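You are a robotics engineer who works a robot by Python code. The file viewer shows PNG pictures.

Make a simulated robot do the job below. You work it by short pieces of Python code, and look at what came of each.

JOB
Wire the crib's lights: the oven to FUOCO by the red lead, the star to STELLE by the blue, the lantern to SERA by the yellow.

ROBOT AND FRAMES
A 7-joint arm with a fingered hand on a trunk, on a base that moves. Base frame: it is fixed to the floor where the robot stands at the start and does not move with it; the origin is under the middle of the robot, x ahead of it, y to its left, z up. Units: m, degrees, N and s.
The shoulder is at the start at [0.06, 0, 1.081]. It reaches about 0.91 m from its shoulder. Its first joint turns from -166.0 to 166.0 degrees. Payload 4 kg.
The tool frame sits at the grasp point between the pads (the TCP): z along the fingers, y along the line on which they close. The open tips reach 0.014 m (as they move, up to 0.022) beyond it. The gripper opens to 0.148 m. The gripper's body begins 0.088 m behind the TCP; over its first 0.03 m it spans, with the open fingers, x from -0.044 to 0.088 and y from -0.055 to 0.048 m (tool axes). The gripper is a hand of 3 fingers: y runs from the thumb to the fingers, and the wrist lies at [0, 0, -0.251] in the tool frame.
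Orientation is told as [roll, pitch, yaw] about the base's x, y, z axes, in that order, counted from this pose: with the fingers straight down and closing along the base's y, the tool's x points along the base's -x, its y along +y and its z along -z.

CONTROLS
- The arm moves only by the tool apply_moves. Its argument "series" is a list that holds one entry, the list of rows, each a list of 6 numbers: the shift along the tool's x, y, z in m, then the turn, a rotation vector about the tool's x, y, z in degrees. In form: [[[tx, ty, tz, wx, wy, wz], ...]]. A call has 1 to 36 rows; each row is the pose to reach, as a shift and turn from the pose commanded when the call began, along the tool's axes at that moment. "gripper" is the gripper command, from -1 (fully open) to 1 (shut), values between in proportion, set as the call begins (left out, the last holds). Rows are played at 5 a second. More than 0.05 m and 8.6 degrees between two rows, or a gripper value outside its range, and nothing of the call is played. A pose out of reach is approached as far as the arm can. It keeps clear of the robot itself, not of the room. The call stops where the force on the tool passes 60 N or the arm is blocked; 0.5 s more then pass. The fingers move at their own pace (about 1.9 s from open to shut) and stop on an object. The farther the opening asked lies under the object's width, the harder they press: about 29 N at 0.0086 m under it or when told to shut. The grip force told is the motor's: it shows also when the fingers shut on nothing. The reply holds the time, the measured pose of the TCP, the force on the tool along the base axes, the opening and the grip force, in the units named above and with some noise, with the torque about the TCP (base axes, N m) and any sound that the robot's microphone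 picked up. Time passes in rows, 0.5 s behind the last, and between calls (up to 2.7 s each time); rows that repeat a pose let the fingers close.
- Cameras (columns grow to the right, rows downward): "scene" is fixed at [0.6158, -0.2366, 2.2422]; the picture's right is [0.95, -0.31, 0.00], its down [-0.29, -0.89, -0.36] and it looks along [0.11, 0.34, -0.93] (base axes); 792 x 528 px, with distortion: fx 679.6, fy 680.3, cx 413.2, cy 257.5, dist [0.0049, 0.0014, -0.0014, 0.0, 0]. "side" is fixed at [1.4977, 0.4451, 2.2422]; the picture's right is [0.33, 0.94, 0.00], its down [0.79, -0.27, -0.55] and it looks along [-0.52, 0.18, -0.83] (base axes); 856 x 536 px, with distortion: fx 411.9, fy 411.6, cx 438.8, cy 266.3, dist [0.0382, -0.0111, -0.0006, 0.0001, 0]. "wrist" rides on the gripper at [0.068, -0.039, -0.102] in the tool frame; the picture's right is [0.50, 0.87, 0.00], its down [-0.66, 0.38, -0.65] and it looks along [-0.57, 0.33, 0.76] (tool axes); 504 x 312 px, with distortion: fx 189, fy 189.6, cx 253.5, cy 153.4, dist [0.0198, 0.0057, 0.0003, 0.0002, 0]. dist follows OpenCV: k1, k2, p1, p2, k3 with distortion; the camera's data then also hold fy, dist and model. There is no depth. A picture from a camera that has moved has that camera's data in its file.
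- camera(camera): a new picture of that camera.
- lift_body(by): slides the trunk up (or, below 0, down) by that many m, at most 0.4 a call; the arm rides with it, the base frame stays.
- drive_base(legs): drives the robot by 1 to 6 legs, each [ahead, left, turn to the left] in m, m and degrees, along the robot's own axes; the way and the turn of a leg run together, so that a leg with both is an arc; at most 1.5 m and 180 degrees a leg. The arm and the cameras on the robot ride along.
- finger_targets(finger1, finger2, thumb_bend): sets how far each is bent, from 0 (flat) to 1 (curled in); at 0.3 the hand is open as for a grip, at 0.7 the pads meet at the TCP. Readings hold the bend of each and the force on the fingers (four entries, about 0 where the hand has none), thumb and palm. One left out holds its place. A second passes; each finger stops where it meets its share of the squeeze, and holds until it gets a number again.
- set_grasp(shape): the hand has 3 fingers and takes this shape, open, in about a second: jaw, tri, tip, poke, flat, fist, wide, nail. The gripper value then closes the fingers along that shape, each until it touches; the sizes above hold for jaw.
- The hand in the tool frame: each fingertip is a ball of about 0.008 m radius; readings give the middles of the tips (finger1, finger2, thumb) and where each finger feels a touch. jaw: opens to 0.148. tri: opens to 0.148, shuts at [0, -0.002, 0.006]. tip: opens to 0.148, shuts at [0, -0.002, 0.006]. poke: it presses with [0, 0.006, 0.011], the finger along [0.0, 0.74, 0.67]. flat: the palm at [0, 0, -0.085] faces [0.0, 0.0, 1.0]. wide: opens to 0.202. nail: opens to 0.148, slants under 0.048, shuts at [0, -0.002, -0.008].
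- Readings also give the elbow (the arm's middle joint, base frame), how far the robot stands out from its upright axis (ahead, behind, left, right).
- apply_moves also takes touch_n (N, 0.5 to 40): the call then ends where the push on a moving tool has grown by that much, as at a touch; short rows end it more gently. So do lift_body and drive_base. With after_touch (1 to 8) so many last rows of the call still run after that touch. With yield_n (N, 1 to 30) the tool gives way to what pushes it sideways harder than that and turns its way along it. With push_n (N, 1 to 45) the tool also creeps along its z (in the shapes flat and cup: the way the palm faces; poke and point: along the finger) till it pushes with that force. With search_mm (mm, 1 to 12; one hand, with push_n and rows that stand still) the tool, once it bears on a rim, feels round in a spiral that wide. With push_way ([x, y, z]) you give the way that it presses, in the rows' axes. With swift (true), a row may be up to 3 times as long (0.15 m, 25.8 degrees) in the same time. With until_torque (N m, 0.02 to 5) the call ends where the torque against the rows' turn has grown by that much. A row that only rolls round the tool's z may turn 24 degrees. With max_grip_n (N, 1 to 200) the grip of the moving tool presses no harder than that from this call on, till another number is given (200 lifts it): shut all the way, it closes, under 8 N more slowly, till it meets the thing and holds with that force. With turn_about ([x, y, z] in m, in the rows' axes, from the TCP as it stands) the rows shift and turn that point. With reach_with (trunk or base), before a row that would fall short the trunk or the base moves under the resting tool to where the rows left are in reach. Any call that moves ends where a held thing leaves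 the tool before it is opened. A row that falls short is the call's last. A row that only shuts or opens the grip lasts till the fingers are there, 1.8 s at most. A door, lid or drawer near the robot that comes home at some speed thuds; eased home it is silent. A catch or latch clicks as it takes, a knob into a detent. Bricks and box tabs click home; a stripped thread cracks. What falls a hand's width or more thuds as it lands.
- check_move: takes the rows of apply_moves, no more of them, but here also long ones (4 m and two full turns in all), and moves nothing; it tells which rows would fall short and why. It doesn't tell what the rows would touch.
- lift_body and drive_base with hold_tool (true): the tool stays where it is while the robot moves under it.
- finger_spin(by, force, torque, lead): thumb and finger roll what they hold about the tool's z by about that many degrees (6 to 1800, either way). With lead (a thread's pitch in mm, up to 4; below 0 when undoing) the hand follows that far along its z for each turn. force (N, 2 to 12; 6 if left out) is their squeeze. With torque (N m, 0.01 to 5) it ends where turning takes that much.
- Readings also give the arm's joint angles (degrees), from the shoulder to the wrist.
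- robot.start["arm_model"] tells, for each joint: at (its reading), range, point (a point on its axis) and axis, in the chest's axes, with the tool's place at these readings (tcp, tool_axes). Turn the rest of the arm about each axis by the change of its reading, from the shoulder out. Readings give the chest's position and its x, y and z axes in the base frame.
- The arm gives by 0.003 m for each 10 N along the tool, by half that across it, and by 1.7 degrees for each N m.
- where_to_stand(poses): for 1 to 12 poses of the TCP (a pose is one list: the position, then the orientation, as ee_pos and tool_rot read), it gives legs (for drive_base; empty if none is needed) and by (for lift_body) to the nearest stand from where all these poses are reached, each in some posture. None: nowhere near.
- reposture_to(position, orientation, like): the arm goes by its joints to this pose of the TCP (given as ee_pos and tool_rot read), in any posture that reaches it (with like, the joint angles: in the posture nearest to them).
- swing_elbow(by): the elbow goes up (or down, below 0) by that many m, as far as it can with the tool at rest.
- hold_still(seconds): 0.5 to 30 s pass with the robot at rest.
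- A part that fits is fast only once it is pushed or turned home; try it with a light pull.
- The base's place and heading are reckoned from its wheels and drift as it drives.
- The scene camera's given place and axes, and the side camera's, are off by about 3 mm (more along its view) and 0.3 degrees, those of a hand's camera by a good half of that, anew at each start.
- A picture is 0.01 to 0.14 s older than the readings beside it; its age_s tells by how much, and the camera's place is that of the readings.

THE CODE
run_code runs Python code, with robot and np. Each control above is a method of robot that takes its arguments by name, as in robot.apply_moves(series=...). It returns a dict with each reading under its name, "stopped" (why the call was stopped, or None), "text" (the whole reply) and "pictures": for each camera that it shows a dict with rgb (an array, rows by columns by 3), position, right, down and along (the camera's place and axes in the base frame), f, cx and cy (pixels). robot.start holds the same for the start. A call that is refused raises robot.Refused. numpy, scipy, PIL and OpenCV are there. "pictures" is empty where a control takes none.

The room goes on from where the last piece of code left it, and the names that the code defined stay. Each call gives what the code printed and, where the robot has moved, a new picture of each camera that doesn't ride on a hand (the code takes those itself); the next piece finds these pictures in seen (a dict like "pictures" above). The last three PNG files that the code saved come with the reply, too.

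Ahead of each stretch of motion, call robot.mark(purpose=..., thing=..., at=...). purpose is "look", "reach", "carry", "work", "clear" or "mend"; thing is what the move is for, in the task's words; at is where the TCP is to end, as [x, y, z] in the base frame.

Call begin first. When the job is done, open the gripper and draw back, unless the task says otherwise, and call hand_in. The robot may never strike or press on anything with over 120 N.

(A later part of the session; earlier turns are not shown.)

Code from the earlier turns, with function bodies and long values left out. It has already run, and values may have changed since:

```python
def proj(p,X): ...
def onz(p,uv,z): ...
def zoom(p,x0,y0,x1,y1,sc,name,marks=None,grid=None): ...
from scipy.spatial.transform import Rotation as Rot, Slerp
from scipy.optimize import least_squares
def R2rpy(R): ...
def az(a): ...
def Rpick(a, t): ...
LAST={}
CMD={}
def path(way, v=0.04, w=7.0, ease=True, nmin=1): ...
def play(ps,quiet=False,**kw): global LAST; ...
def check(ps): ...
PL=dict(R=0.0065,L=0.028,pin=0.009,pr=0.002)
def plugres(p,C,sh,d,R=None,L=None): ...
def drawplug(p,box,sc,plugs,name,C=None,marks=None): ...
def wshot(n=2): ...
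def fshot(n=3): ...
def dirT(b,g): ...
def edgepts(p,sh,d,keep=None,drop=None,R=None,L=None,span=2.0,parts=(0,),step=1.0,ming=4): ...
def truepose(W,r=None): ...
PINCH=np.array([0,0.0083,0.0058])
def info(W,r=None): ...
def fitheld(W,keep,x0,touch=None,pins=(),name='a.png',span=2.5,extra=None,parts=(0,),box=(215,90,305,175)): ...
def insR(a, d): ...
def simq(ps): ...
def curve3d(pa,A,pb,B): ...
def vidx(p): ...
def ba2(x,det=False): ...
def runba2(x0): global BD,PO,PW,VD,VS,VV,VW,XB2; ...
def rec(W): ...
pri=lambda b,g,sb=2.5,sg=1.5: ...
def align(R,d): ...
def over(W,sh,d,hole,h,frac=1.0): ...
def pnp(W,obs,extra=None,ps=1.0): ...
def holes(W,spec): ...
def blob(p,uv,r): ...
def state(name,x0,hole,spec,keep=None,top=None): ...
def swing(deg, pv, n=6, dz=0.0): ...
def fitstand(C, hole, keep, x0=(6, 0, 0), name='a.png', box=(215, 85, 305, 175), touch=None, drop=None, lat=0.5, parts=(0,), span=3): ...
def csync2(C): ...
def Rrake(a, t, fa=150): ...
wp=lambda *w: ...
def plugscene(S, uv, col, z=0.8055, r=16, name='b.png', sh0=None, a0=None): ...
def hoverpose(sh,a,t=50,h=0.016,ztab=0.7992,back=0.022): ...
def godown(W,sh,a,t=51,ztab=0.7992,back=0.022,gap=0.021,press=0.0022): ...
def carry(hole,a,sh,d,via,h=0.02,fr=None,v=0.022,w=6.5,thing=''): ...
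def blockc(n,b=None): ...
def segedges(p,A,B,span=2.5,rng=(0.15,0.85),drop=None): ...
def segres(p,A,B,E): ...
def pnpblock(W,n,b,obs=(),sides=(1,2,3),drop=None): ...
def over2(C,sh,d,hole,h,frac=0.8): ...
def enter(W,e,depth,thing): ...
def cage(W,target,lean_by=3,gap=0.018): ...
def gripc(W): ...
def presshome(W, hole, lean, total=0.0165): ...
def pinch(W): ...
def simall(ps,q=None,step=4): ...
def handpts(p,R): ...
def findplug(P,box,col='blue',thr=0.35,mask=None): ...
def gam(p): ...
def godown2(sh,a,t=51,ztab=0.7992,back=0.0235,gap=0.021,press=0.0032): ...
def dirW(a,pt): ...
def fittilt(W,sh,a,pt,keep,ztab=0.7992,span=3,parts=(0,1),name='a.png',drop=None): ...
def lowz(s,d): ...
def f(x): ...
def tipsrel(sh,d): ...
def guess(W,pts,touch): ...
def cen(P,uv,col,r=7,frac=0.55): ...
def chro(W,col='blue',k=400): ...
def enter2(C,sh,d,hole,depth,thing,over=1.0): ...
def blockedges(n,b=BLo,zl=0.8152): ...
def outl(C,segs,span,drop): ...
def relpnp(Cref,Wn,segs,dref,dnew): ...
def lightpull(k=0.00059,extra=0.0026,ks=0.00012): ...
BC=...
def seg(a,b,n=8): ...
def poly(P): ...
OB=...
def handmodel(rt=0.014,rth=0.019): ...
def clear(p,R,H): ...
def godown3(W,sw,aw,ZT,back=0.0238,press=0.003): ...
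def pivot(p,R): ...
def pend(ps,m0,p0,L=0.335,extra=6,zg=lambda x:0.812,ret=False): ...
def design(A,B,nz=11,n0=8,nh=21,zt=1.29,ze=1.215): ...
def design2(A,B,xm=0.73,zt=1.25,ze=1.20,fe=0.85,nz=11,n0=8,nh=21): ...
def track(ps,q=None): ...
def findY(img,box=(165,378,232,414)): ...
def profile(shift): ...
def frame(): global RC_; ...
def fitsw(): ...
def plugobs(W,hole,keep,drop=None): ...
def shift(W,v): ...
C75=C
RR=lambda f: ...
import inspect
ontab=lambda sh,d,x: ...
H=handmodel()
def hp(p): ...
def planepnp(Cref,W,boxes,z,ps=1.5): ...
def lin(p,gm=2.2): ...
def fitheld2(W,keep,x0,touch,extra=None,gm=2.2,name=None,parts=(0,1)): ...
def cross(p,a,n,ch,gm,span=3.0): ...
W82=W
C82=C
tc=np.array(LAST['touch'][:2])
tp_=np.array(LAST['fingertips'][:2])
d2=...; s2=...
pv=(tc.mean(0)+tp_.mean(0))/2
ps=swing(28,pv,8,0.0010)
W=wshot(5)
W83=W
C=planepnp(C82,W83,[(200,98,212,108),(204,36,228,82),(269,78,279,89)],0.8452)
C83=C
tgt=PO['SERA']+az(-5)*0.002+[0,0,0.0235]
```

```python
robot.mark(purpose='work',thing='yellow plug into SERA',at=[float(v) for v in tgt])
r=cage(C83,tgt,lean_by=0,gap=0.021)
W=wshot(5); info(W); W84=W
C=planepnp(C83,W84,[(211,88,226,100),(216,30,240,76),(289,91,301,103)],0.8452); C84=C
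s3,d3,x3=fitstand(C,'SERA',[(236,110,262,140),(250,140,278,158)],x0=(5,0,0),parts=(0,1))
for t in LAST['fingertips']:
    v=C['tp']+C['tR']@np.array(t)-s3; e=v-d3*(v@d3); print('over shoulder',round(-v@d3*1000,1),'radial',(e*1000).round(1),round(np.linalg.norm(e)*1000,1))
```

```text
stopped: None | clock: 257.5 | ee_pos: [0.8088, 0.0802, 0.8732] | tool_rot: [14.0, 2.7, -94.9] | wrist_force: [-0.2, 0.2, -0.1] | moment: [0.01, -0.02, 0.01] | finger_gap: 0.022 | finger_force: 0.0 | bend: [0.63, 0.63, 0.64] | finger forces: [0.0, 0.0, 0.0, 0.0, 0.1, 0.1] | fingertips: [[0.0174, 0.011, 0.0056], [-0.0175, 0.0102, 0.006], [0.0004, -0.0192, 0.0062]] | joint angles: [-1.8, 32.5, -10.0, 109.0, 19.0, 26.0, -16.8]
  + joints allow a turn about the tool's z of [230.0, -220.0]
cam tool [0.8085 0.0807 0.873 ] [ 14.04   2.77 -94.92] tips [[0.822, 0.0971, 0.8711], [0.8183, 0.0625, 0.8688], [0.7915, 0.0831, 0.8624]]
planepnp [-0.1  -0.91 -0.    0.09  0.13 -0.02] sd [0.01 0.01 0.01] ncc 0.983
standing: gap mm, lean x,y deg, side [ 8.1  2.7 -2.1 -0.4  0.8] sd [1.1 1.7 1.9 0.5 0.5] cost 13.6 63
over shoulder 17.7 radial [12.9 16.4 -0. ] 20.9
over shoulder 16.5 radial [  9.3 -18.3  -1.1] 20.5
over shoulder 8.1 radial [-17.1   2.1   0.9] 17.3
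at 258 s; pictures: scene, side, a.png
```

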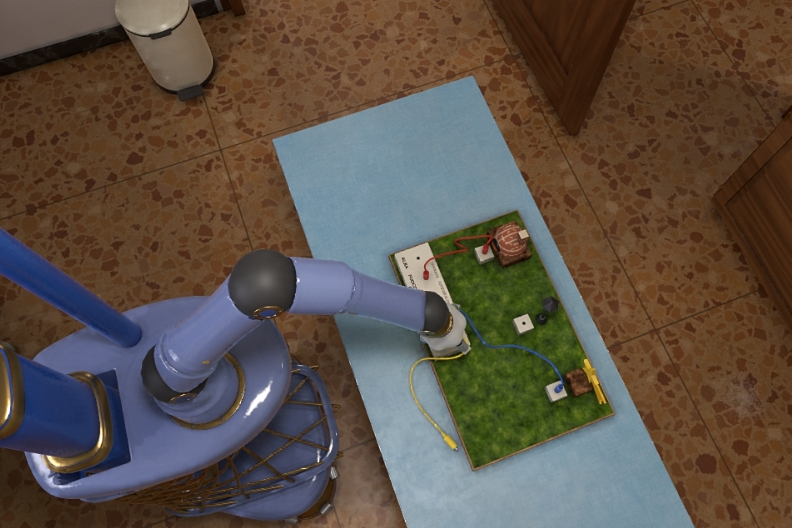

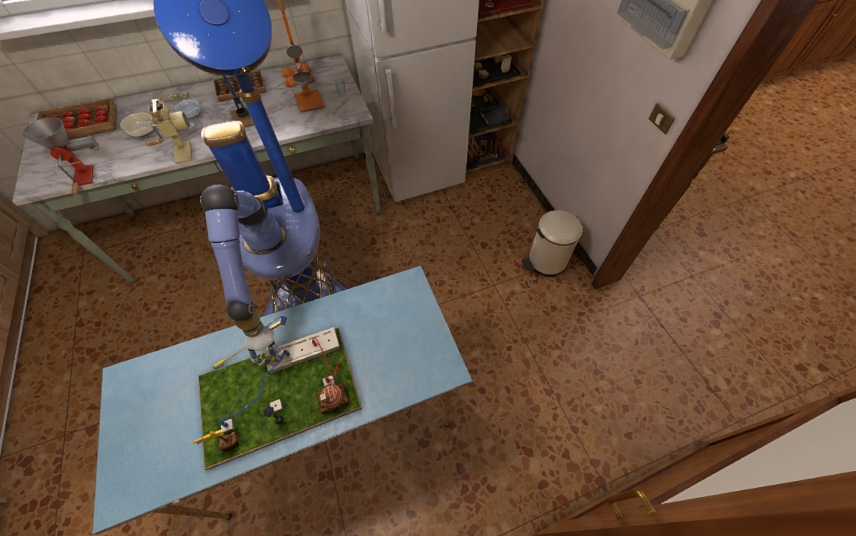

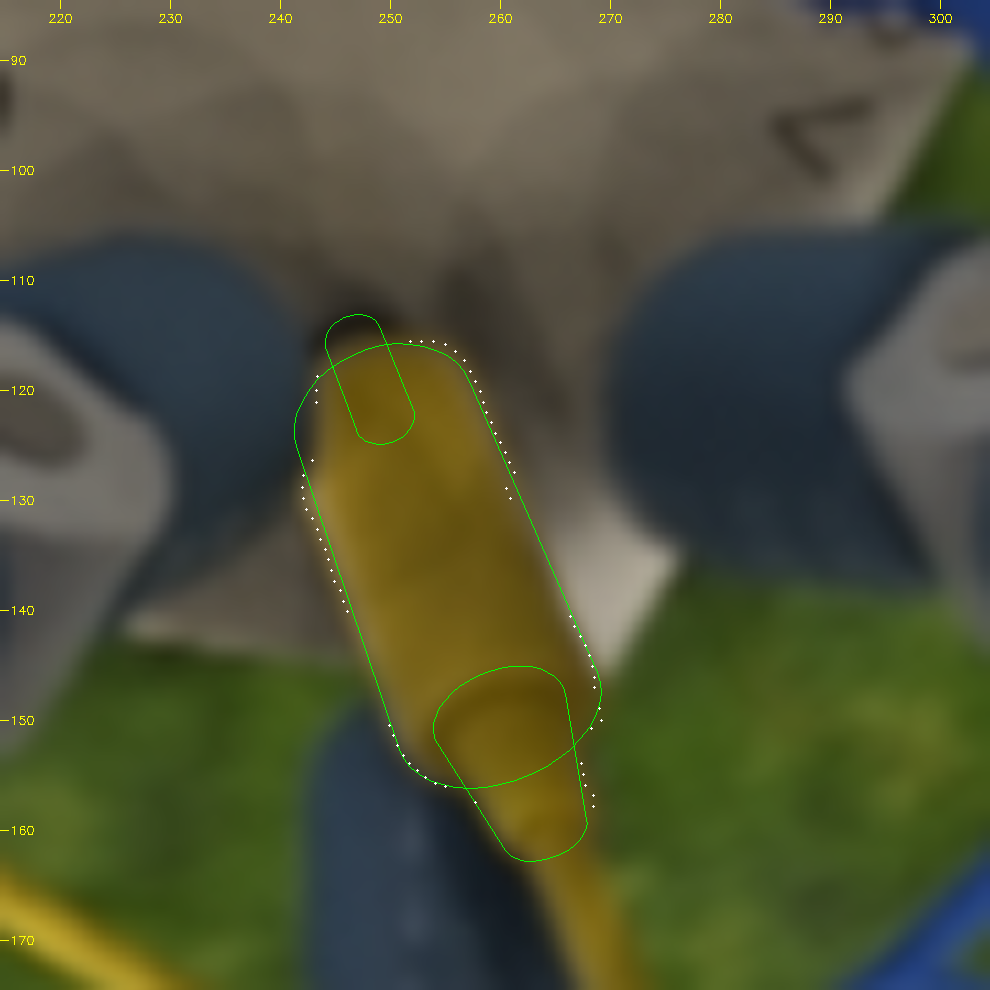

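```python
r=play([(CMD['p'],CMD['R'])],gripper=1)
W=wshot(5); info(W); W85=W
C=planepnp(C84,W85,[(205,90,220,102),(208,30,234,76),(283,91,295,103)],0.8452); C85=C
print('grip',((gripc(C)-PO['SERA'])*1000).round(1))
s3,d3,x3=fitstand(C,'SERA',[(236,108,258,122),(244,136,278,160)],x0=(5,0,0),parts=(0,1))
zoom(gam(W),170,40,340,190,7,'b.png',grid=10)
```

```text
stopped: None | clock: 262.2 | ee_pos: [0.8085, 0.0802, 0.8729] | tool_rot: [13.9, 2.7, -95.0] | wrist_force: [-2.3, 1.0, 0.3] | moment: [0.01, 0.01, -0.03] | finger_gap: 0.0073 | finger_force: 20.2 | bend: [0.69, 0.67, 0.68] | finger forces: [17.8, 19.4, 0.0, 0.0, 19.1, 0.1] | fingertips: [[0.0093, 0.0049, 0.0057], [-0.0123, 0.0059, 0.0059], [-0.0003, -0.0112, 0.0051]] | joint angles: [-1.8, 32.6, -10.0, 109.0, 19.0, 26.1, -16.8]
  + mean force [-0.77, 0.09, 0.5]
  + touch [[0.005, 0.0042, 0.0046], [-0.0069, 0.0038, 0.0042], [-0.0011, -0.0066, 0.0069]]
  + joints allow a turn about the tool's z of [230.0, -220.0]
cam tool [0.8082 0.0808 0.8726] [ 13.93   2.78 -94.92] tips [[0.8151, 0.0898, 0.8687], [0.8143, 0.0682, 0.8677], [0.7986, 0.0817, 0.865]]
touch world [[0.8138, 0.0855, 0.8694], [0.8123, 0.0737, 0.8691], [0.8034, 0.0805, 0.8643]]
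planepnp [-0.08 -0.88  0.02  0.08  0.17 -0.02] sd [0.01 0.01 0.01] ncc 0.992
grip [ 1.5 -0.8 22.2]
standing: gap mm, lean x,y deg, side [ 5.9  1.5 -1.5  0.7  0.4] sd [1.  1.4 1.4 0.6 0.4] cost 8.9 49
at 262 s; pictures: scene, side, a.png, b.png
```

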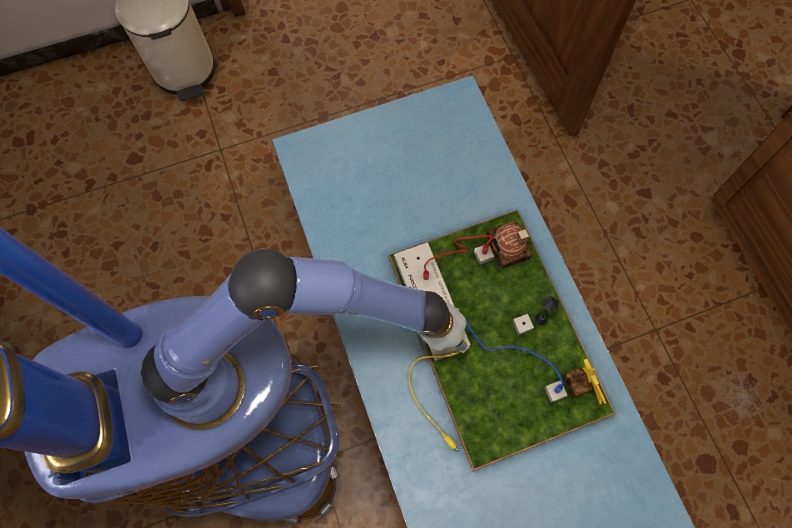

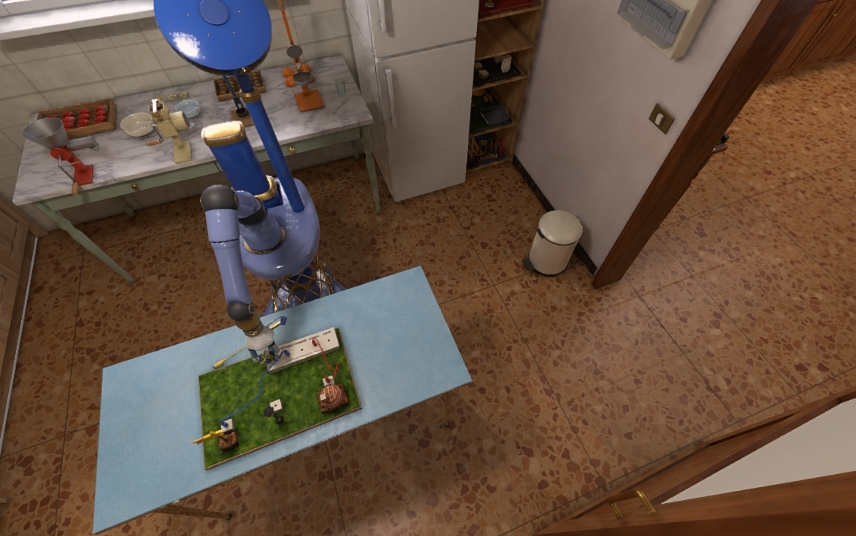

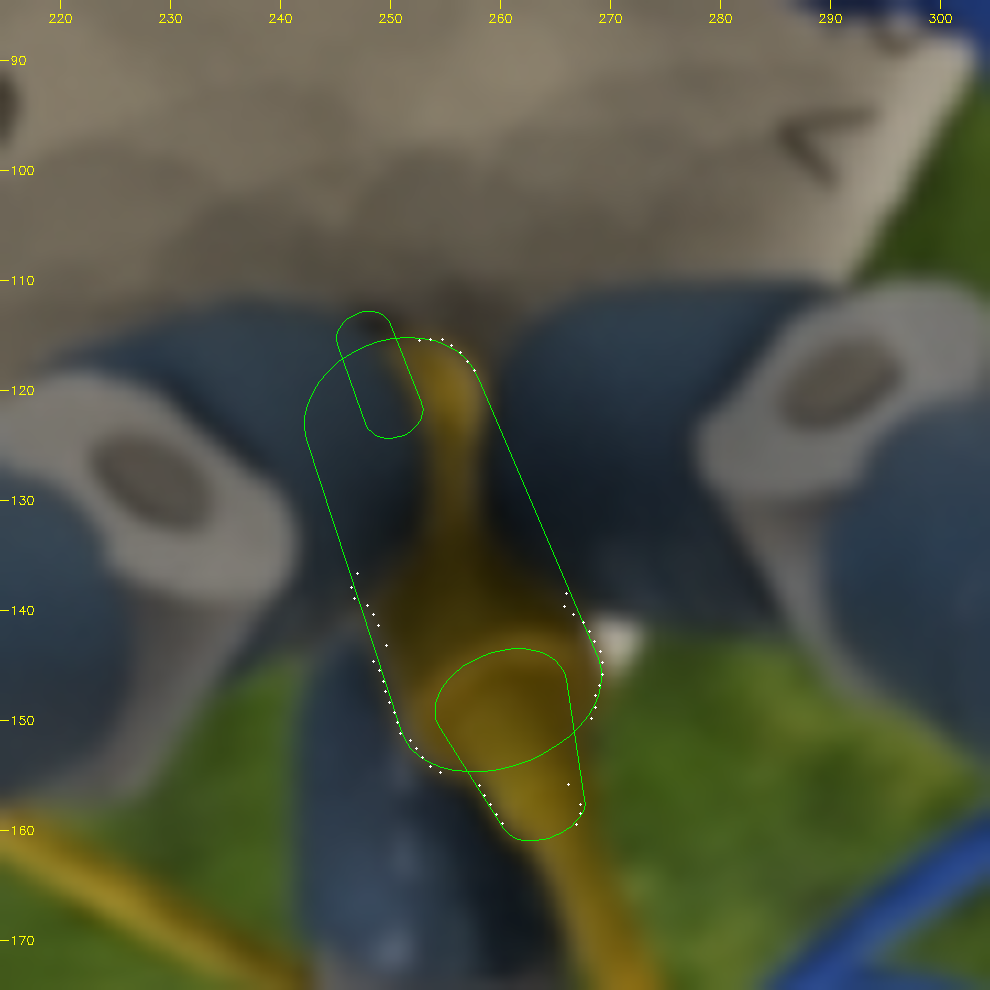

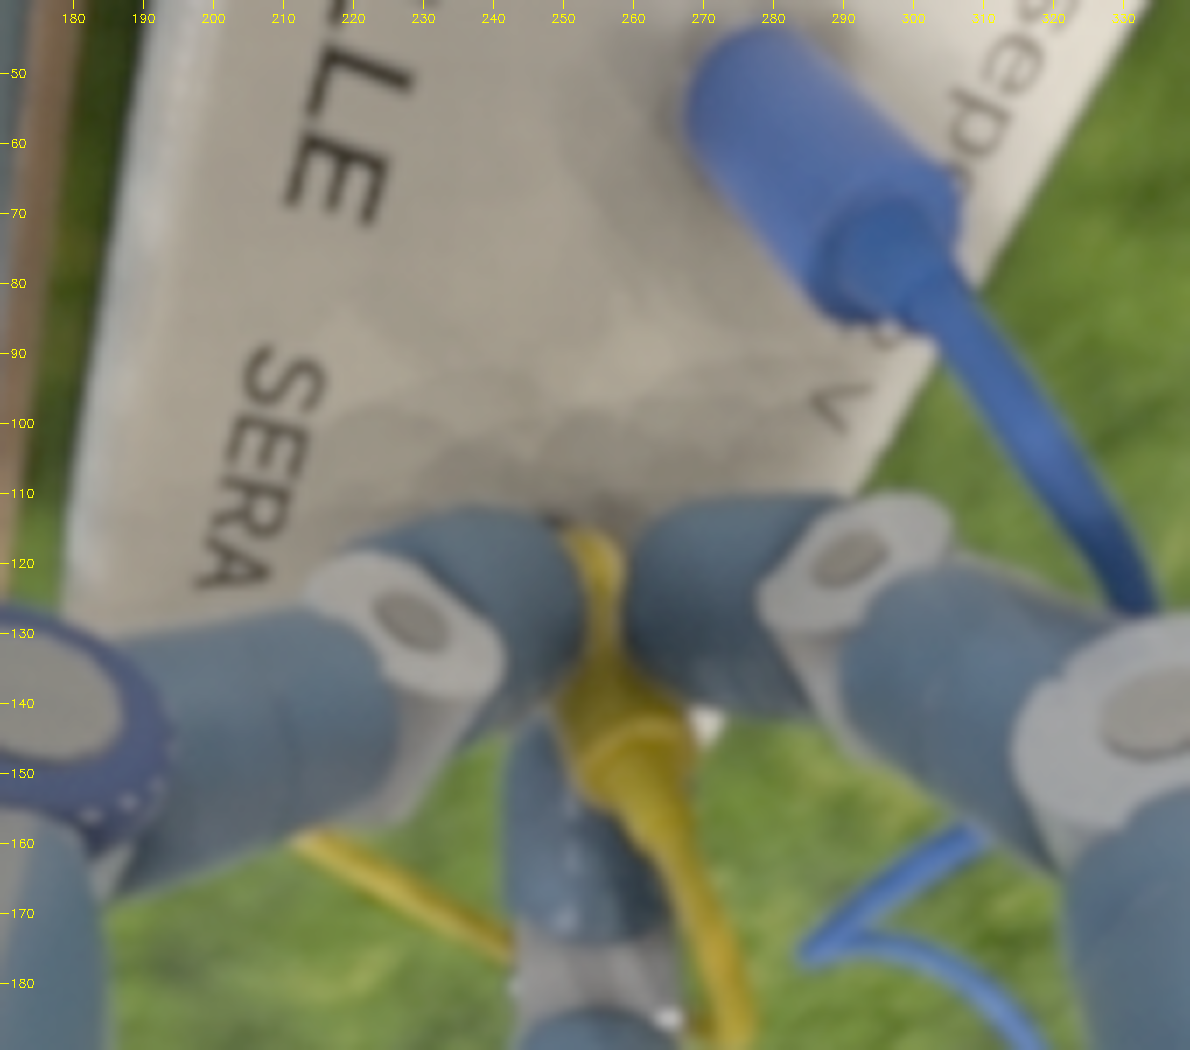

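```python
robot.mark(purpose='work',thing='press the yellow plug home in SERA',at=[float(v) for v in C85['tp']-[0,0,0.007]])
r=presshome(C85,'SERA',(2.4,-1.5)); print([l for l in r['text'].split('\n') if 'heard' in l or 'sound' in l])
W=wshot(5); info(W); W86=W
C=planepnp(C85,W86,[(200,90,220,112),(208,30,234,76),(283,91,295,103)],0.8452); C86=C
print('grip',((gripc(C)-PO['SERA'])*1000).round(1))
s3,d3,x3=fitstand(C,'SERA',[(236,108,258,122),(244,136,278,160)],x0=(1,0,0),parts=(0,1))
```

```text
stopped: None | clock: 264.6 | ee_pos: [0.8068, 0.0827, 0.8652] | tool_rot: [16.9, 1.6, -94.9] | wrist_force: [-6.5, 0.9, 20.1] | moment: [-0.01, 0.07, -0.02] | finger_gap: 0.0082 | finger_force: 29.4 | bend: [0.69, 0.67, 0.68] | finger forces: [28.1, 30.3, 0.1, 0.1, 33.3, 0.2] | fingertips: [[0.0089, 0.0053, 0.0046], [-0.0112, 0.0074, 0.0059], [-0.0003, -0.0087, 0.0045]] | joint angles: [-2.2, 32.4, -9.4, 112.1, 19.4, 20.1, -17.1]
  + mean force [-6.26, 1.04, 19.49]
  + touch [[0.0054, 0.0041, 0.0052], [-0.0074, 0.0052, 0.0054], [-0.0005, -0.0048, 0.0057]]
  + joints allow a turn about the tool's z of [230.0, -230.0]
  + heard snap
['heard: snap']
cam tool [0.8063 0.0809 0.8651] [ 16.91   1.6  -94.85] tips [[0.8134, 0.0893, 0.8625], [0.8141, 0.0691, 0.8613], [0.7993, 0.0814, 0.8583]]
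touch world [[0.8122, 0.086, 0.8615], [0.8122, 0.0731, 0.8612], [0.8033, 0.0809, 0.8582]]
planepnp [-0.78  0.03  0.02  0.02 -0.29  0.1 ] sd [0.01 0.01 0.01] ncc 0.976
grip [ 1.4 -0.2 15.5]
standing: gap mm, lean x,y deg, side [ 1.5 -0.3  0.1 -0.   1. ] sd [0.9 1.7 1.5 0.4 0.5] cost 9.2 48
at 265 s; pictures: scene, side, a.png
```

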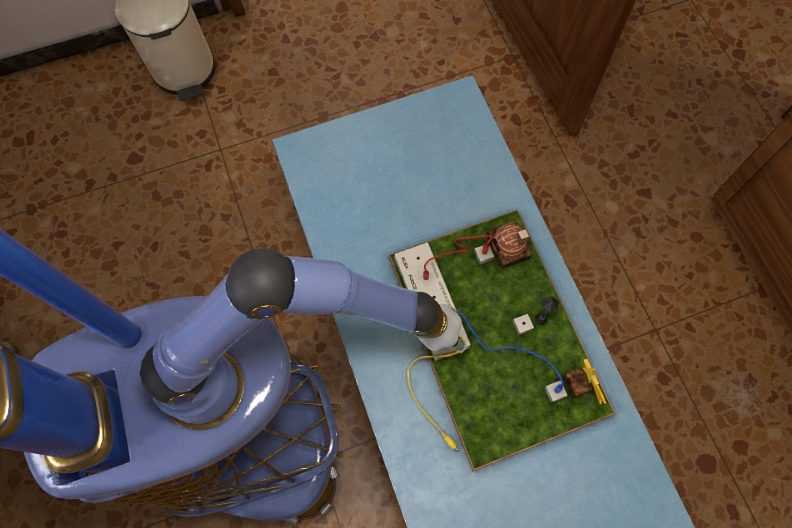

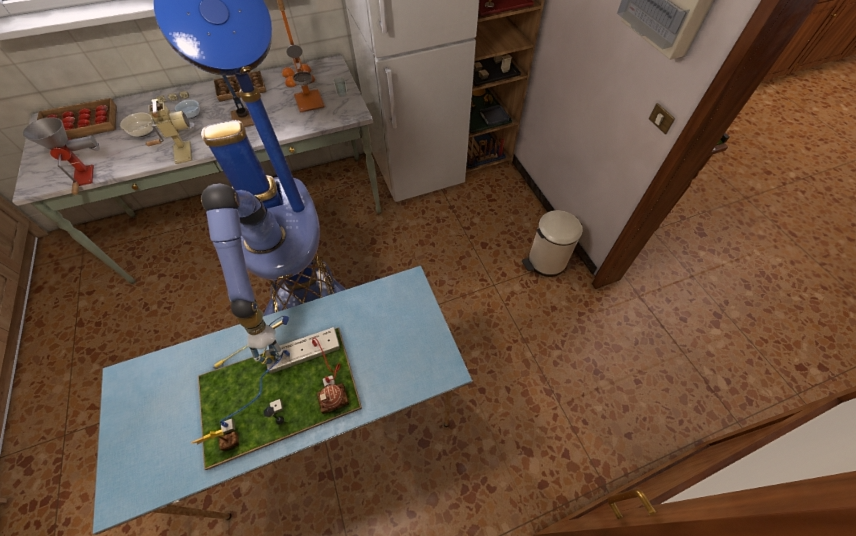

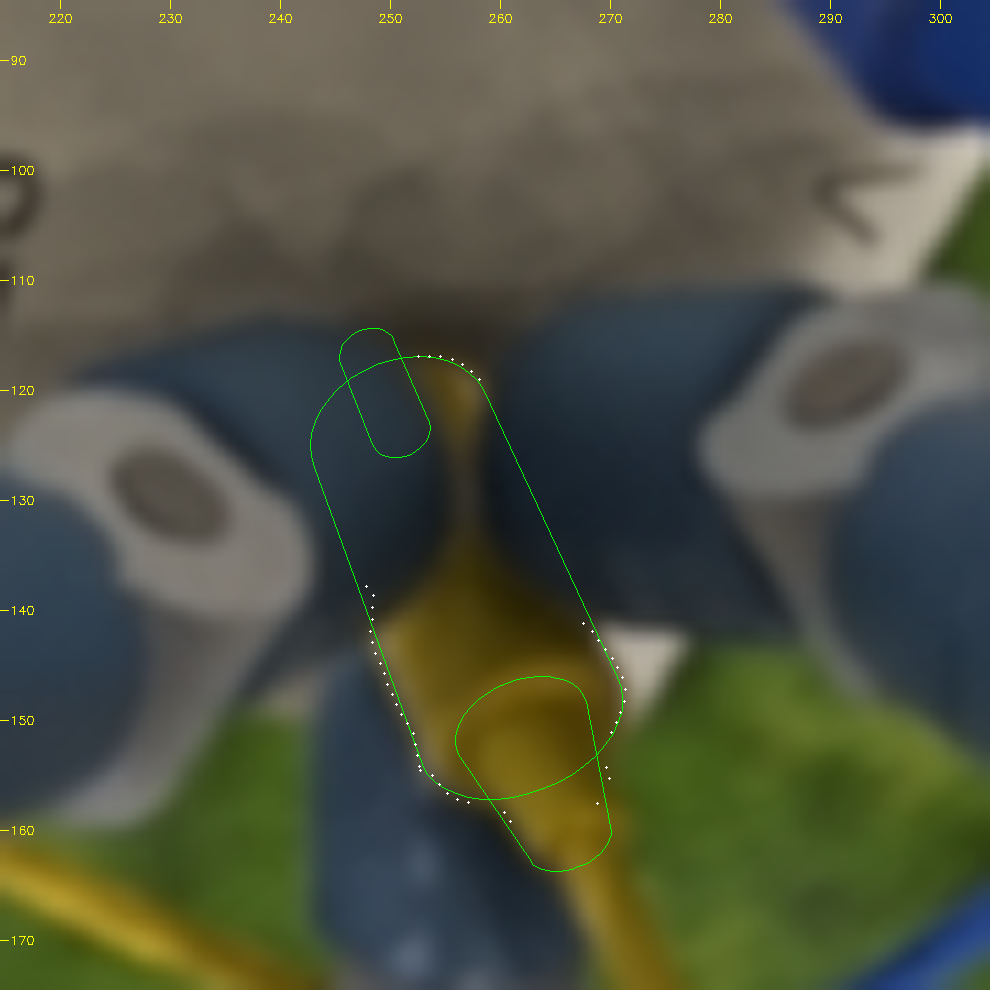

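```python
robot.mark(purpose='work',thing='light pull on the yellow plug in SERA',at=[float(v) for v in C86['tp']+[0,0,0.004]])
r=lightpull(k=0.0006,extra=0.0032)
W=wshot(5); info(W); W87=W
C=planepnp(C85,W87,[(200,90,220,112),(208,30,234,76),(283,91,295,103)],0.8452); C87=C
print('grip',((gripc(C)-PO['SERA'])*1000).round(1))
s3,d3,x3=fitstand(C,'SERA',[(236,108,258,122),(244,136,278,160)],x0=(1,0,0),parts=(0,1))
```

```text
stopped: None | clock: 265.9 | ee_pos: [0.8063, 0.0811, 0.8692] | tool_rot: [16.4, 1.5, -94.8] | wrist_force: [-2.3, 0.2, -3.0] | moment: [0.03, 0.06, 0.05] | finger_gap: 0.0074 | finger_force: 28.9 | bend: [0.69, 0.67, 0.68] | finger forces: [24.1, 26.8, 0.0, 0.0, 27.3, 0.1] | fingertips: [[0.0091, 0.0043, 0.0054], [-0.0112, 0.0061, 0.0055], [0.0004, -0.0107, 0.0046]] | joint angles: [-2.6, 31.7, -9.9, 112.0, 18.9, 21.1, -16.6]
  + mean force [-2.06, -0.24, -3.17]
  + touch [[0.0053, 0.0033, 0.0049], [-0.0065, 0.0047, 0.0047], [-0.0005, -0.0057, 0.0058]]
  + joints allow a turn about the tool's z of [230.0, -230.0]
cam tool [0.806  0.0813 0.8694] [ 16.39   1.64 -94.77] tips [[0.8124, 0.09, 0.8657], [0.8125, 0.0696, 0.8656], [0.7971, 0.0826, 0.862]]
touch world [[0.811, 0.0863, 0.8658], [0.8113, 0.0744, 0.8661], [0.8022, 0.0813, 0.8623]]
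planepnp [ 0.05 -0.63 -0.09  0.31 -0.06  0.06] sd [0.01 0.   0.  ] ncc 0.982
grip [ 0.5  0.3 19.2]
standing: gap mm, lean x,y deg, side [ 2.2  0.2 -1.7  0.4  0.7] sd [1.  1.5 1.6 0.5 0.5] cost 10.5 51
at 266 s; pictures: scene, side, a.png
```

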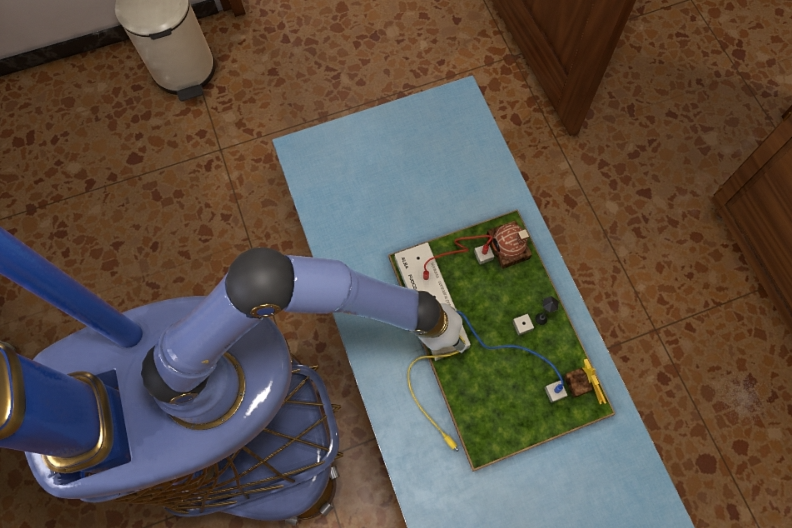

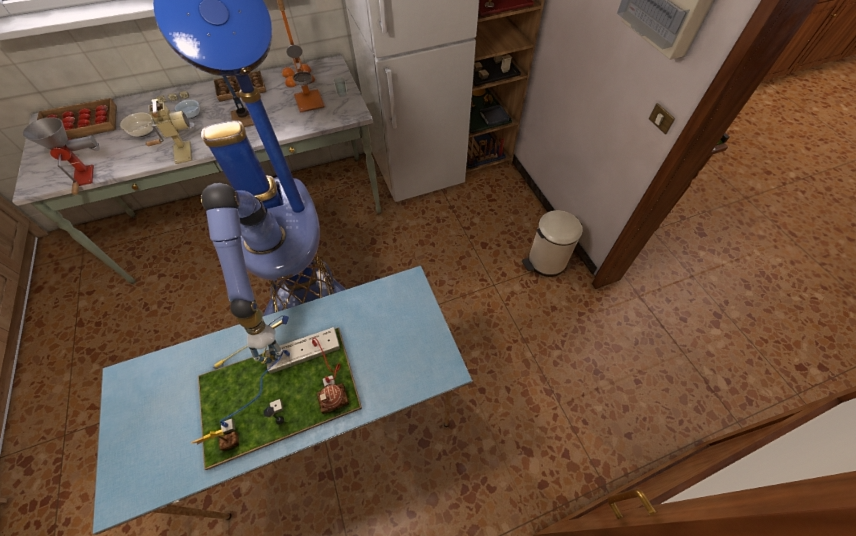

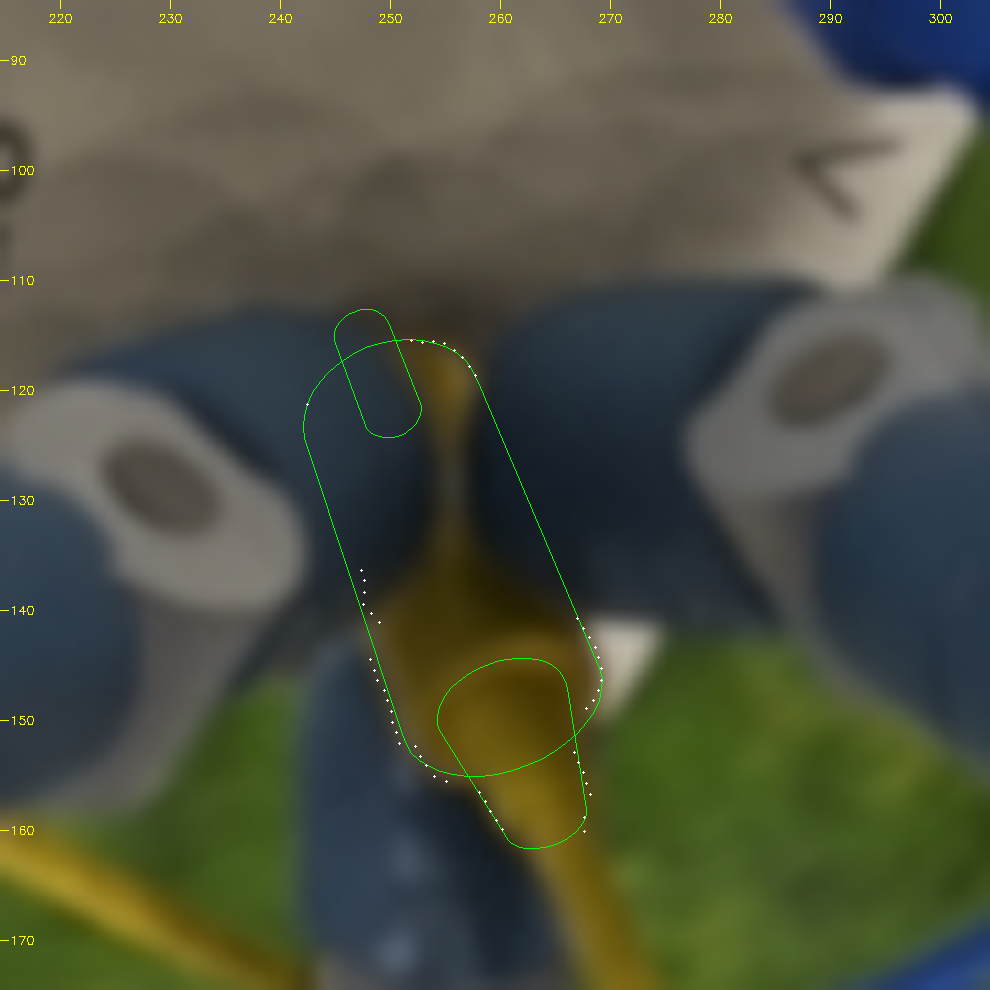

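```python
S,D=fshot(4); S87,D87=S,D
s2,a2=plugscene(S,(450,442),'yellow',z=0.8055,a0=-70,r=13,name='b.png')
# board's front edge (top outer corner line) from the scene picture
zoom(gam(S),400,380,490,480,11,'a.png',grid=10,marks=proj(S,np.array([[x,y,0.8152] for x,y in [(0.76,0.0),(0.762,-0.05),(0.764,-0.1),(0.766,-0.15)]])))
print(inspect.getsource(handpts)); print({k:(v[0].round(3).tolist()[::max(1,len(v[0])//6)],v[1]) for k,v in OB.items()})
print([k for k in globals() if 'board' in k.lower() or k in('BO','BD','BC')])
```

```text
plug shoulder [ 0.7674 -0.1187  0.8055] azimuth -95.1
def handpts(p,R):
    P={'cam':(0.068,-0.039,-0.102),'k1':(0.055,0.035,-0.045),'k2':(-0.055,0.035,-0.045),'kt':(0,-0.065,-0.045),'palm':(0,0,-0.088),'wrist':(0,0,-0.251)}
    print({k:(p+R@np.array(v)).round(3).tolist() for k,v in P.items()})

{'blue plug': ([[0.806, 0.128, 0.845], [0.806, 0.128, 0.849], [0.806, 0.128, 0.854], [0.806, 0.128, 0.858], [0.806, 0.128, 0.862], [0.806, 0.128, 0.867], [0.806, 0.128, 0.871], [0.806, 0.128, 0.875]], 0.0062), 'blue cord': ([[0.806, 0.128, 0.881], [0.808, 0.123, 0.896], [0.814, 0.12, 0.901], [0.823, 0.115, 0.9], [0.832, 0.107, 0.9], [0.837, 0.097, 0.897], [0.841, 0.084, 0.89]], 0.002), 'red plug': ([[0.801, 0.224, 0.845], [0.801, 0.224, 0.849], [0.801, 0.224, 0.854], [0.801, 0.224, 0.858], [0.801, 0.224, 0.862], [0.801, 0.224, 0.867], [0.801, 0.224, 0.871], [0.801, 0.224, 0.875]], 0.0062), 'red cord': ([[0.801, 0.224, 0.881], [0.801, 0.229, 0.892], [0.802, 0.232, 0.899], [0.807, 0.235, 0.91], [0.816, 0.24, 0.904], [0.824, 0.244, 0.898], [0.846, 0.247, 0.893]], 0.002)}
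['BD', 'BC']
at 266 s; pictures: b.png, a.png
```

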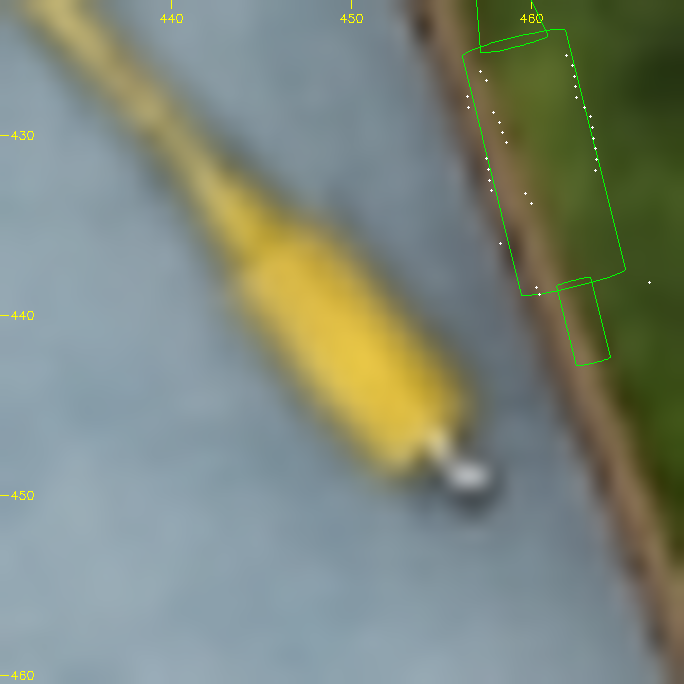

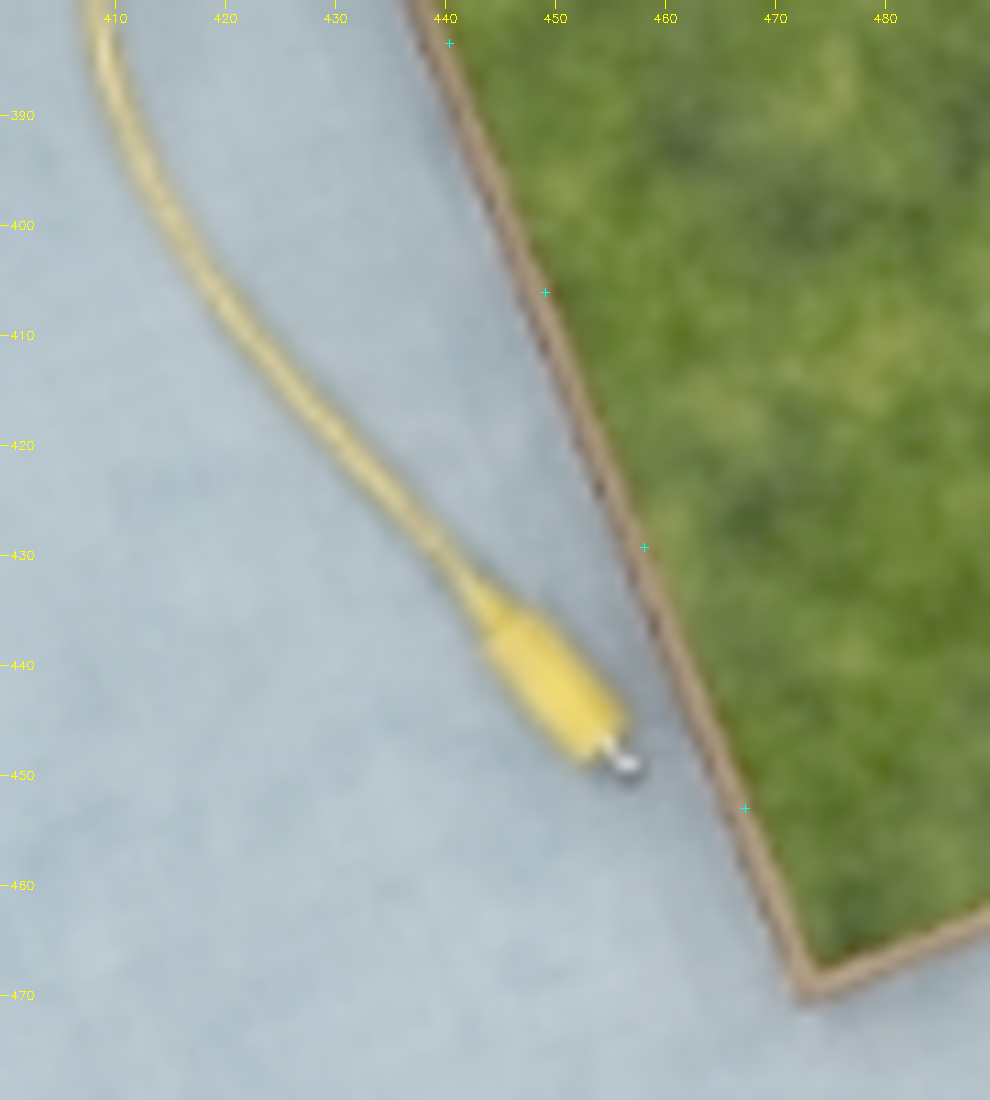

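```python
s0=onz(S,(454.2,446.8),0.8055); r0=onz(S,(446,436.6),0.8055); a0=np.degrees(np.arctan2(*(s0-r0)[[1,0]])); print(s0,r0,np.linalg.norm(s0-r0),a0)
s2=s0.copy(); a2=a0
for it in range(3):
    E=edgepts(S,s2,az(a2),span=1.2,step=0.6)
    q=least_squares(lambda x:plugres(S,E,np.r_[x[:2]/1000,0.8055],az(x[2])),np.r_[s2[:2]*1000,a2],loss='soft_l1',f_scale=.2).x; s2=np.r_[q[:2]/1000,0.8055]; a2=q[2]
print('y2',s2.round(4),round(a2,1)); drawplug(S,(431,423,469,461),18,[(s2,az(a2))],'b.png',E)
for uv in [(440.2,390),(448,410),(455.7,430),(463.8,450),(471.5,469.5)]:
    o=cross(S,uv,(-.93,.37),(1,0,-1),1); u=np.array(uv)+o*np.array([-.93,.37]); print('edge',u.round(1),onz(S,u,0.7992).round(4),onz(S,u,0.8152).round(4))
print('cord',[onz(S,uv,0.802).round(3).tolist() for uv in [(442,433),(430,419),(420,407),(412,393),(409,380)]])
print(BD,BC)
```

```text
[ 0.7457423  -0.12962557  0.8055    ] [ 0.73648426 -0.10526877  0.8055    ] 0.026056956489756807 -69.18816215099102
y2 [ 0.7465 -0.1316  0.8055] -68.9
edge [440.2 390. ] [ 0.7569 -0.0104  0.7992] [ 0.7554 -0.0129  0.8152]
edge [448. 410.] [ 0.7588 -0.0549  0.7992] [ 0.7573 -0.0569  0.8152]
edge [456.  429.9] [ 0.761  -0.0984  0.7992] [ 0.7595 -0.0999  0.8152]
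edge [463.8 450. ] [ 0.7629 -0.1413  0.7992] [ 0.7613 -0.1423  0.8152]
edge [471.5 469.5] [ 0.7647 -0.1821  0.7992] [ 0.7631 -0.1827  0.8152]
cord [[0.731, -0.096, 0.802], [0.717, -0.061, 0.802], [0.705, -0.031, 0.802], [0.698, 0.002, 0.802], [0.701, 0.03, 0.802]]
[-2.86718731  0.79673595 -0.09391913] [array([0.80817843, 0.12325584, 0.89556016]), array([0.81420376, 0.11967751, 0.9008478 ]), array([0.82327182, 0.11462791, 0.90040797]), array([0.83155332, 0.10712976, 0.89987118]), array([0.8368924 , 0.0973766 , 0.89701946]), array([0.84136678, 0.08350977, 0.88958606]), array([0.84585714, 0.0700502 , 0.88110082])]
at 266 s; pictures: b.png
```

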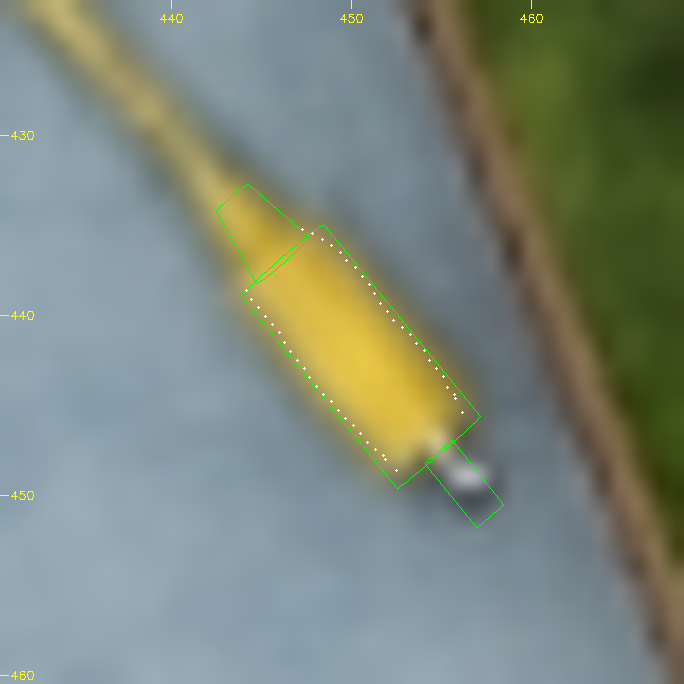

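```python
s2=np.array([0.746,-0.1303,0.8055]); a2=-69.0
def edge_x(y): return 0.7565-0.044*y
def boardclear(p,R,H):
    out={}
    for nm,(P,rr) in H.items():
        Q=p+P@R.T; dx=np.maximum(0,edge_x(Q[:,1])-Q[:,0]); dz=np.maximum(0,Q[:,2]-0.8152); dy=np.maximum(0,-0.183-Q[:,1]); out[nm]=round(float((np.sqrt(dx**2+dz**2+dy**2)-rr).min()*1000),1)
    return out
def cagepose(m,a,h,t=51): R=Rpick(a,t); return np.r_[m[:2],0.7992+0.008+h]-R@PINCH,R
Ho=handmodel(0.0175,0.019)
for back in (0.024,0.027):
  for ah in (-50,-45,-40,-35):
    m=s2-az(a2)*back; p,R=cagepose(m,ah,0.001); tips=[p+R@np.array([s*0.0174,0.0105,0.0058]) for s in (1,-1)]
    print(back,ah,boardclear(p,R,Ho),[(round(float((s2-t)@az(a2)*1000),1),round(float((t-s2)@az(a2+90)*1000),1)) for t in tips])
```

```text
0.024 -50 {'f1': 30.0, 'f2': -1.9, 'th': 12.5, 'cam': 133.7, 'palm': 58.4} [(19.6, -16.9), (31.0, 16.0)]
0.024 -45 {'f1': 29.2, 'f2': 1.0, 'th': 11.8, 'cam': 133.6, 'palm': 62.8} [(18.2, -16.5), (32.3, 15.3)]
0.024 -40 {'f1': 28.3, 'f2': 4.0, 'th': 11.2, 'cam': 133.1, 'palm': 66.9} [(16.8, -15.9), (33.6, 14.5)]
0.024 -35 {'f1': 27.3, 'f2': 5.6, 'th': 10.7, 'cam': 132.0, 'palm': 70.7} [(15.4, -15.2), (34.9, 13.7)]
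0.027 -50 {'f1': 31.0, 'f2': -0.9, 'th': 13.1, 'cam': 134.4, 'palm': 59.1} [(22.6, -16.9), (34.0, 16.0)]
0.027 -45 {'f1': 30.2, 'f2': 1.9, 'th': 12.4, 'cam': 134.4, 'palm': 63.5} [(21.2, -16.5), (35.3, 15.3)]
0.027 -40 {'f1': 29.2, 'f2': 4.9, 'th': 11.7, 'cam': 133.8, 'palm': 67.6} [(19.8, -15.9), (36.6, 14.5)]
0.027 -35 {'f1': 28.2, 'f2': 6.6, 'th': 11.2, 'cam': 132.7, 'palm': 71.5} [(18.4, -15.2), (37.9, 13.7)]
at 266 s; pictures: none, as the robot has not moved
```

```python
cmd_save=dict(CMD)
pS=CMD['p'].copy(); RS=CMD['R'].copy(); p1=pS+[-0.0005,0,-0.004]
m0=s2-az(a2)*0.021; ph,Rh=cagepose(m0,-38,0.022)
CMD['p']=p1
Rm=Slerp([0,1],Rot.from_matrix([RS,Rh]))([0,0.08,0.45,0.88]).as_matrix()
ps=path([(p1-RS[:,2]*0.035,Rm[0]),(np.array([0.783,0.072,0.945]),Rm[1]),(np.array([0.745,-0.02,0.955]),Rm[2]),(np.array([0.738,-0.098,0.885]),Rm[3]),(ph,Rh)],v=0.022,w=7.6)
print(len(ps),np.degrees(Rot.from_matrix(RS.T@Rh).magnitude()))
OB['yellow plug']=(poly([PO['SERA'],PO['SERA']+[0,0,0.036]]),0.0062)
OB['yellow cord']=(poly([PO['SERA']+[0,0,0.036],np.array([0.81,0.075,0.9]),np.array([0.812,0.05,0.905]),np.array([0.79,0.02,0.885]),np.array([0.74,0.035,0.84]),np.array([0.701,0.03,0.81])]),0.002)
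for i,(p,R) in enumerate(ps):
    c=clear(p,R,handmodel(0.02,0.02)); print(i,p.round(3),R2rpy(R).round(0),[c[k] for k in ('blue plug','blue cord','yellow plug','yellow cord')],'wrist',(p-R[:,2]*0.251).round(2))
CMD.update(cmd_save); check(ps); simall(ps)
```

```text
26 153.3773168113932
0 [0.802 0.081 0.876] [ 16.   2. -95.] ['f1 10', 'f1 -8', 'f2 5', 'f2 -2'] wrist [0.73 0.08 1.12]
1 [0.797 0.081 0.896] [ 16.   2. -95.] ['f1 19', 'f1 -3', 'f2 8', 'f2 -9'] wrist [0.73 0.08 1.14]
2 [0.791 0.08  0.917] [ 16.  -1. -92.] ['f1 35', 'f1 15', 'f1 24', 'f2 4'] wrist [0.72 0.08 1.16]
3 [0.786 0.075 0.939] [ 15.  -3. -87.] ['f1 54', 'f1 35', 'f1 43', 'f2 25'] wrist [0.72 0.09 1.18]
4 [0.781 0.07  0.946] [ 13.  -6. -82.] ['f1 63', 'f1 44', 'f1 49', 'f2 34'] wrist [0.72 0.09 1.19]
5 [0.776 0.062 0.948] [ 11. -10. -76.] ['f1 68', 'f1 50', 'f1 51', 'f2 38'] wrist [0.72 0.09 1.19]
6 [0.77  0.052 0.95 ] [  9. -13. -70.] ['f1 74', 'f1 58', 'f1 55', 'f2 44'] wrist [0.72 0.09 1.19]
7 [0.764 0.04  0.952] [  6. -16. -64.] ['f1 82', 'f1 68', 'f1 62', 'f1 49'] wrist [0.71 0.09 1.19]
8 [0.759 0.027 0.953] [  3. -18. -57.] ['f1 92', 'f1 81', 'f1 70', 'f1 53'] wrist [0.71 0.09 1.19]
9 [0.754 0.013 0.954] [ -1. -20. -50.] ['f1 104', 'f1 94', 'f1 78', 'f1 58'] wrist [0.7  0.08 1.19]
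10 [0.75  0.    0.955] [ -5. -22. -43.] ['f1 117', 'f1 108', 'f1 88', 'f1 61'] wrist [0.69 0.08 1.19]
11 [ 0.747 -0.012  0.955] [ -9. -24. -36.] ['f1 129', 'f1 121', 'f1 97', 'f1 65'] wrist [0.69 0.08 1.18]
12 [ 0.745 -0.022  0.955] [-13. -24. -29.] ['f1 140', 'f2 130', 'f1 107', 'f1 70'] wrist [0.68 0.08 1.18]
13 [ 0.744 -0.031  0.953] [-17. -25. -21.] ['f1 150', 'f2 132', 'f1 116', 'f1 75'] wrist [0.68 0.07 1.17]
14 [ 0.742 -0.041  0.95 ] [-21. -25. -14.] ['f1 160', 'f2 133', 'f2 123', 'f2 79'] wrist [0.67 0.07 1.16]
15 [ 0.741 -0.05   0.945] [-26. -24.  -6.] ['f2 164', 'f2 133', 'f2 123', 'f2 78'] wrist [0.66 0.07 1.15]
16 [ 0.74  -0.058  0.938] [-30. -23.   1.] ['f2 162', 'f2 133', 'f2 121', 'f2 74'] wrist [0.65 0.06 1.14]
17 [ 0.74  -0.067  0.93 ] [-34. -21.   8.] ['f2 159', 'f2 131', 'f2 118', 'f2 71'] wrist [0.65 0.06 1.12]
18 [ 0.739 -0.075  0.92 ] [-37. -19.  15.] ['f2 157', 'f2 129', 'f2 114', 'f2 67'] wrist [0.64 0.05 1.11]
19 [ 0.738 -0.082  0.91 ] [-40. -16.  22.] ['f2 155', 'f2 128', 'f2 112', 'f2 63'] wrist [0.63 0.05 1.09]
20 [ 0.738 -0.09   0.9  ] [-43. -14.  28.] ['f2 156', 'f2 129', 'f2 112', 'f2 59'] wrist [0.62 0.04 1.08]
21 [ 0.738 -0.096  0.889] [-46. -11.  34.] ['f2 158', 'f2 133', 'f2 115', 'f2 59'] wrist [0.61 0.03 1.06]
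22 [ 0.738 -0.102  0.876] [-48.  -7.  40.] ['f2 162', 'f2 138', 'f2 119', 'f2 61'] wrist [0.6  0.03 1.04]
23 [ 0.738 -0.107  0.859] [-50.  -4.  46.] ['f2 168', 'f2 146', 'f2 126', 'f2 63'] wrist [0.59 0.02 1.02]
24 [ 0.739 -0.11   0.846] [-51.  -1.  50.] ['f2 172', 'f2 153', 'f2 130', 'f2 67'] wrist [0.59 0.01 1.01]
25 [ 0.739 -0.111  0.839] [-51.   0.  52.] ['f2 174', 'f2 157', 'f2 132', 'f2 69'] wrist [0.59 0.01 1.  ]
every row is in reach
fingertips at the last pose, as now bent (base frame): [[0.736, -0.119, 0.834], [0.748, -0.103, 0.832], [0.748, -0.117, 0.846]]
3 [0.786 0.075 0.939] [ -8.  22. -15. 112.   9.  32. -15.] 0.0
7 [0.764 0.04  0.952] [-11.  20. -18. 114.  -8.  34. -27.] 0.0
11 [ 0.747 -0.012  0.955] [-12.  18. -21. 119. -25.  30. -39.] 0.0
15 [ 0.741 -0.05   0.945] [-18.  20. -30. 126. -51.  19. -41.] 0.0
19 [ 0.738 -0.082  0.91 ] [-46.  50. -71. 133. -55. -19. -48.] 0.0
23 [ 0.738 -0.107  0.859] [-43.  80. -73. 137. -32. -50. -76.] 0.0
25 [ 0.739 -0.111  0.839] [-42.  87. -72. 137. -26. -56. -81.] 0.0
at 266 s; pictures: scene, side
```

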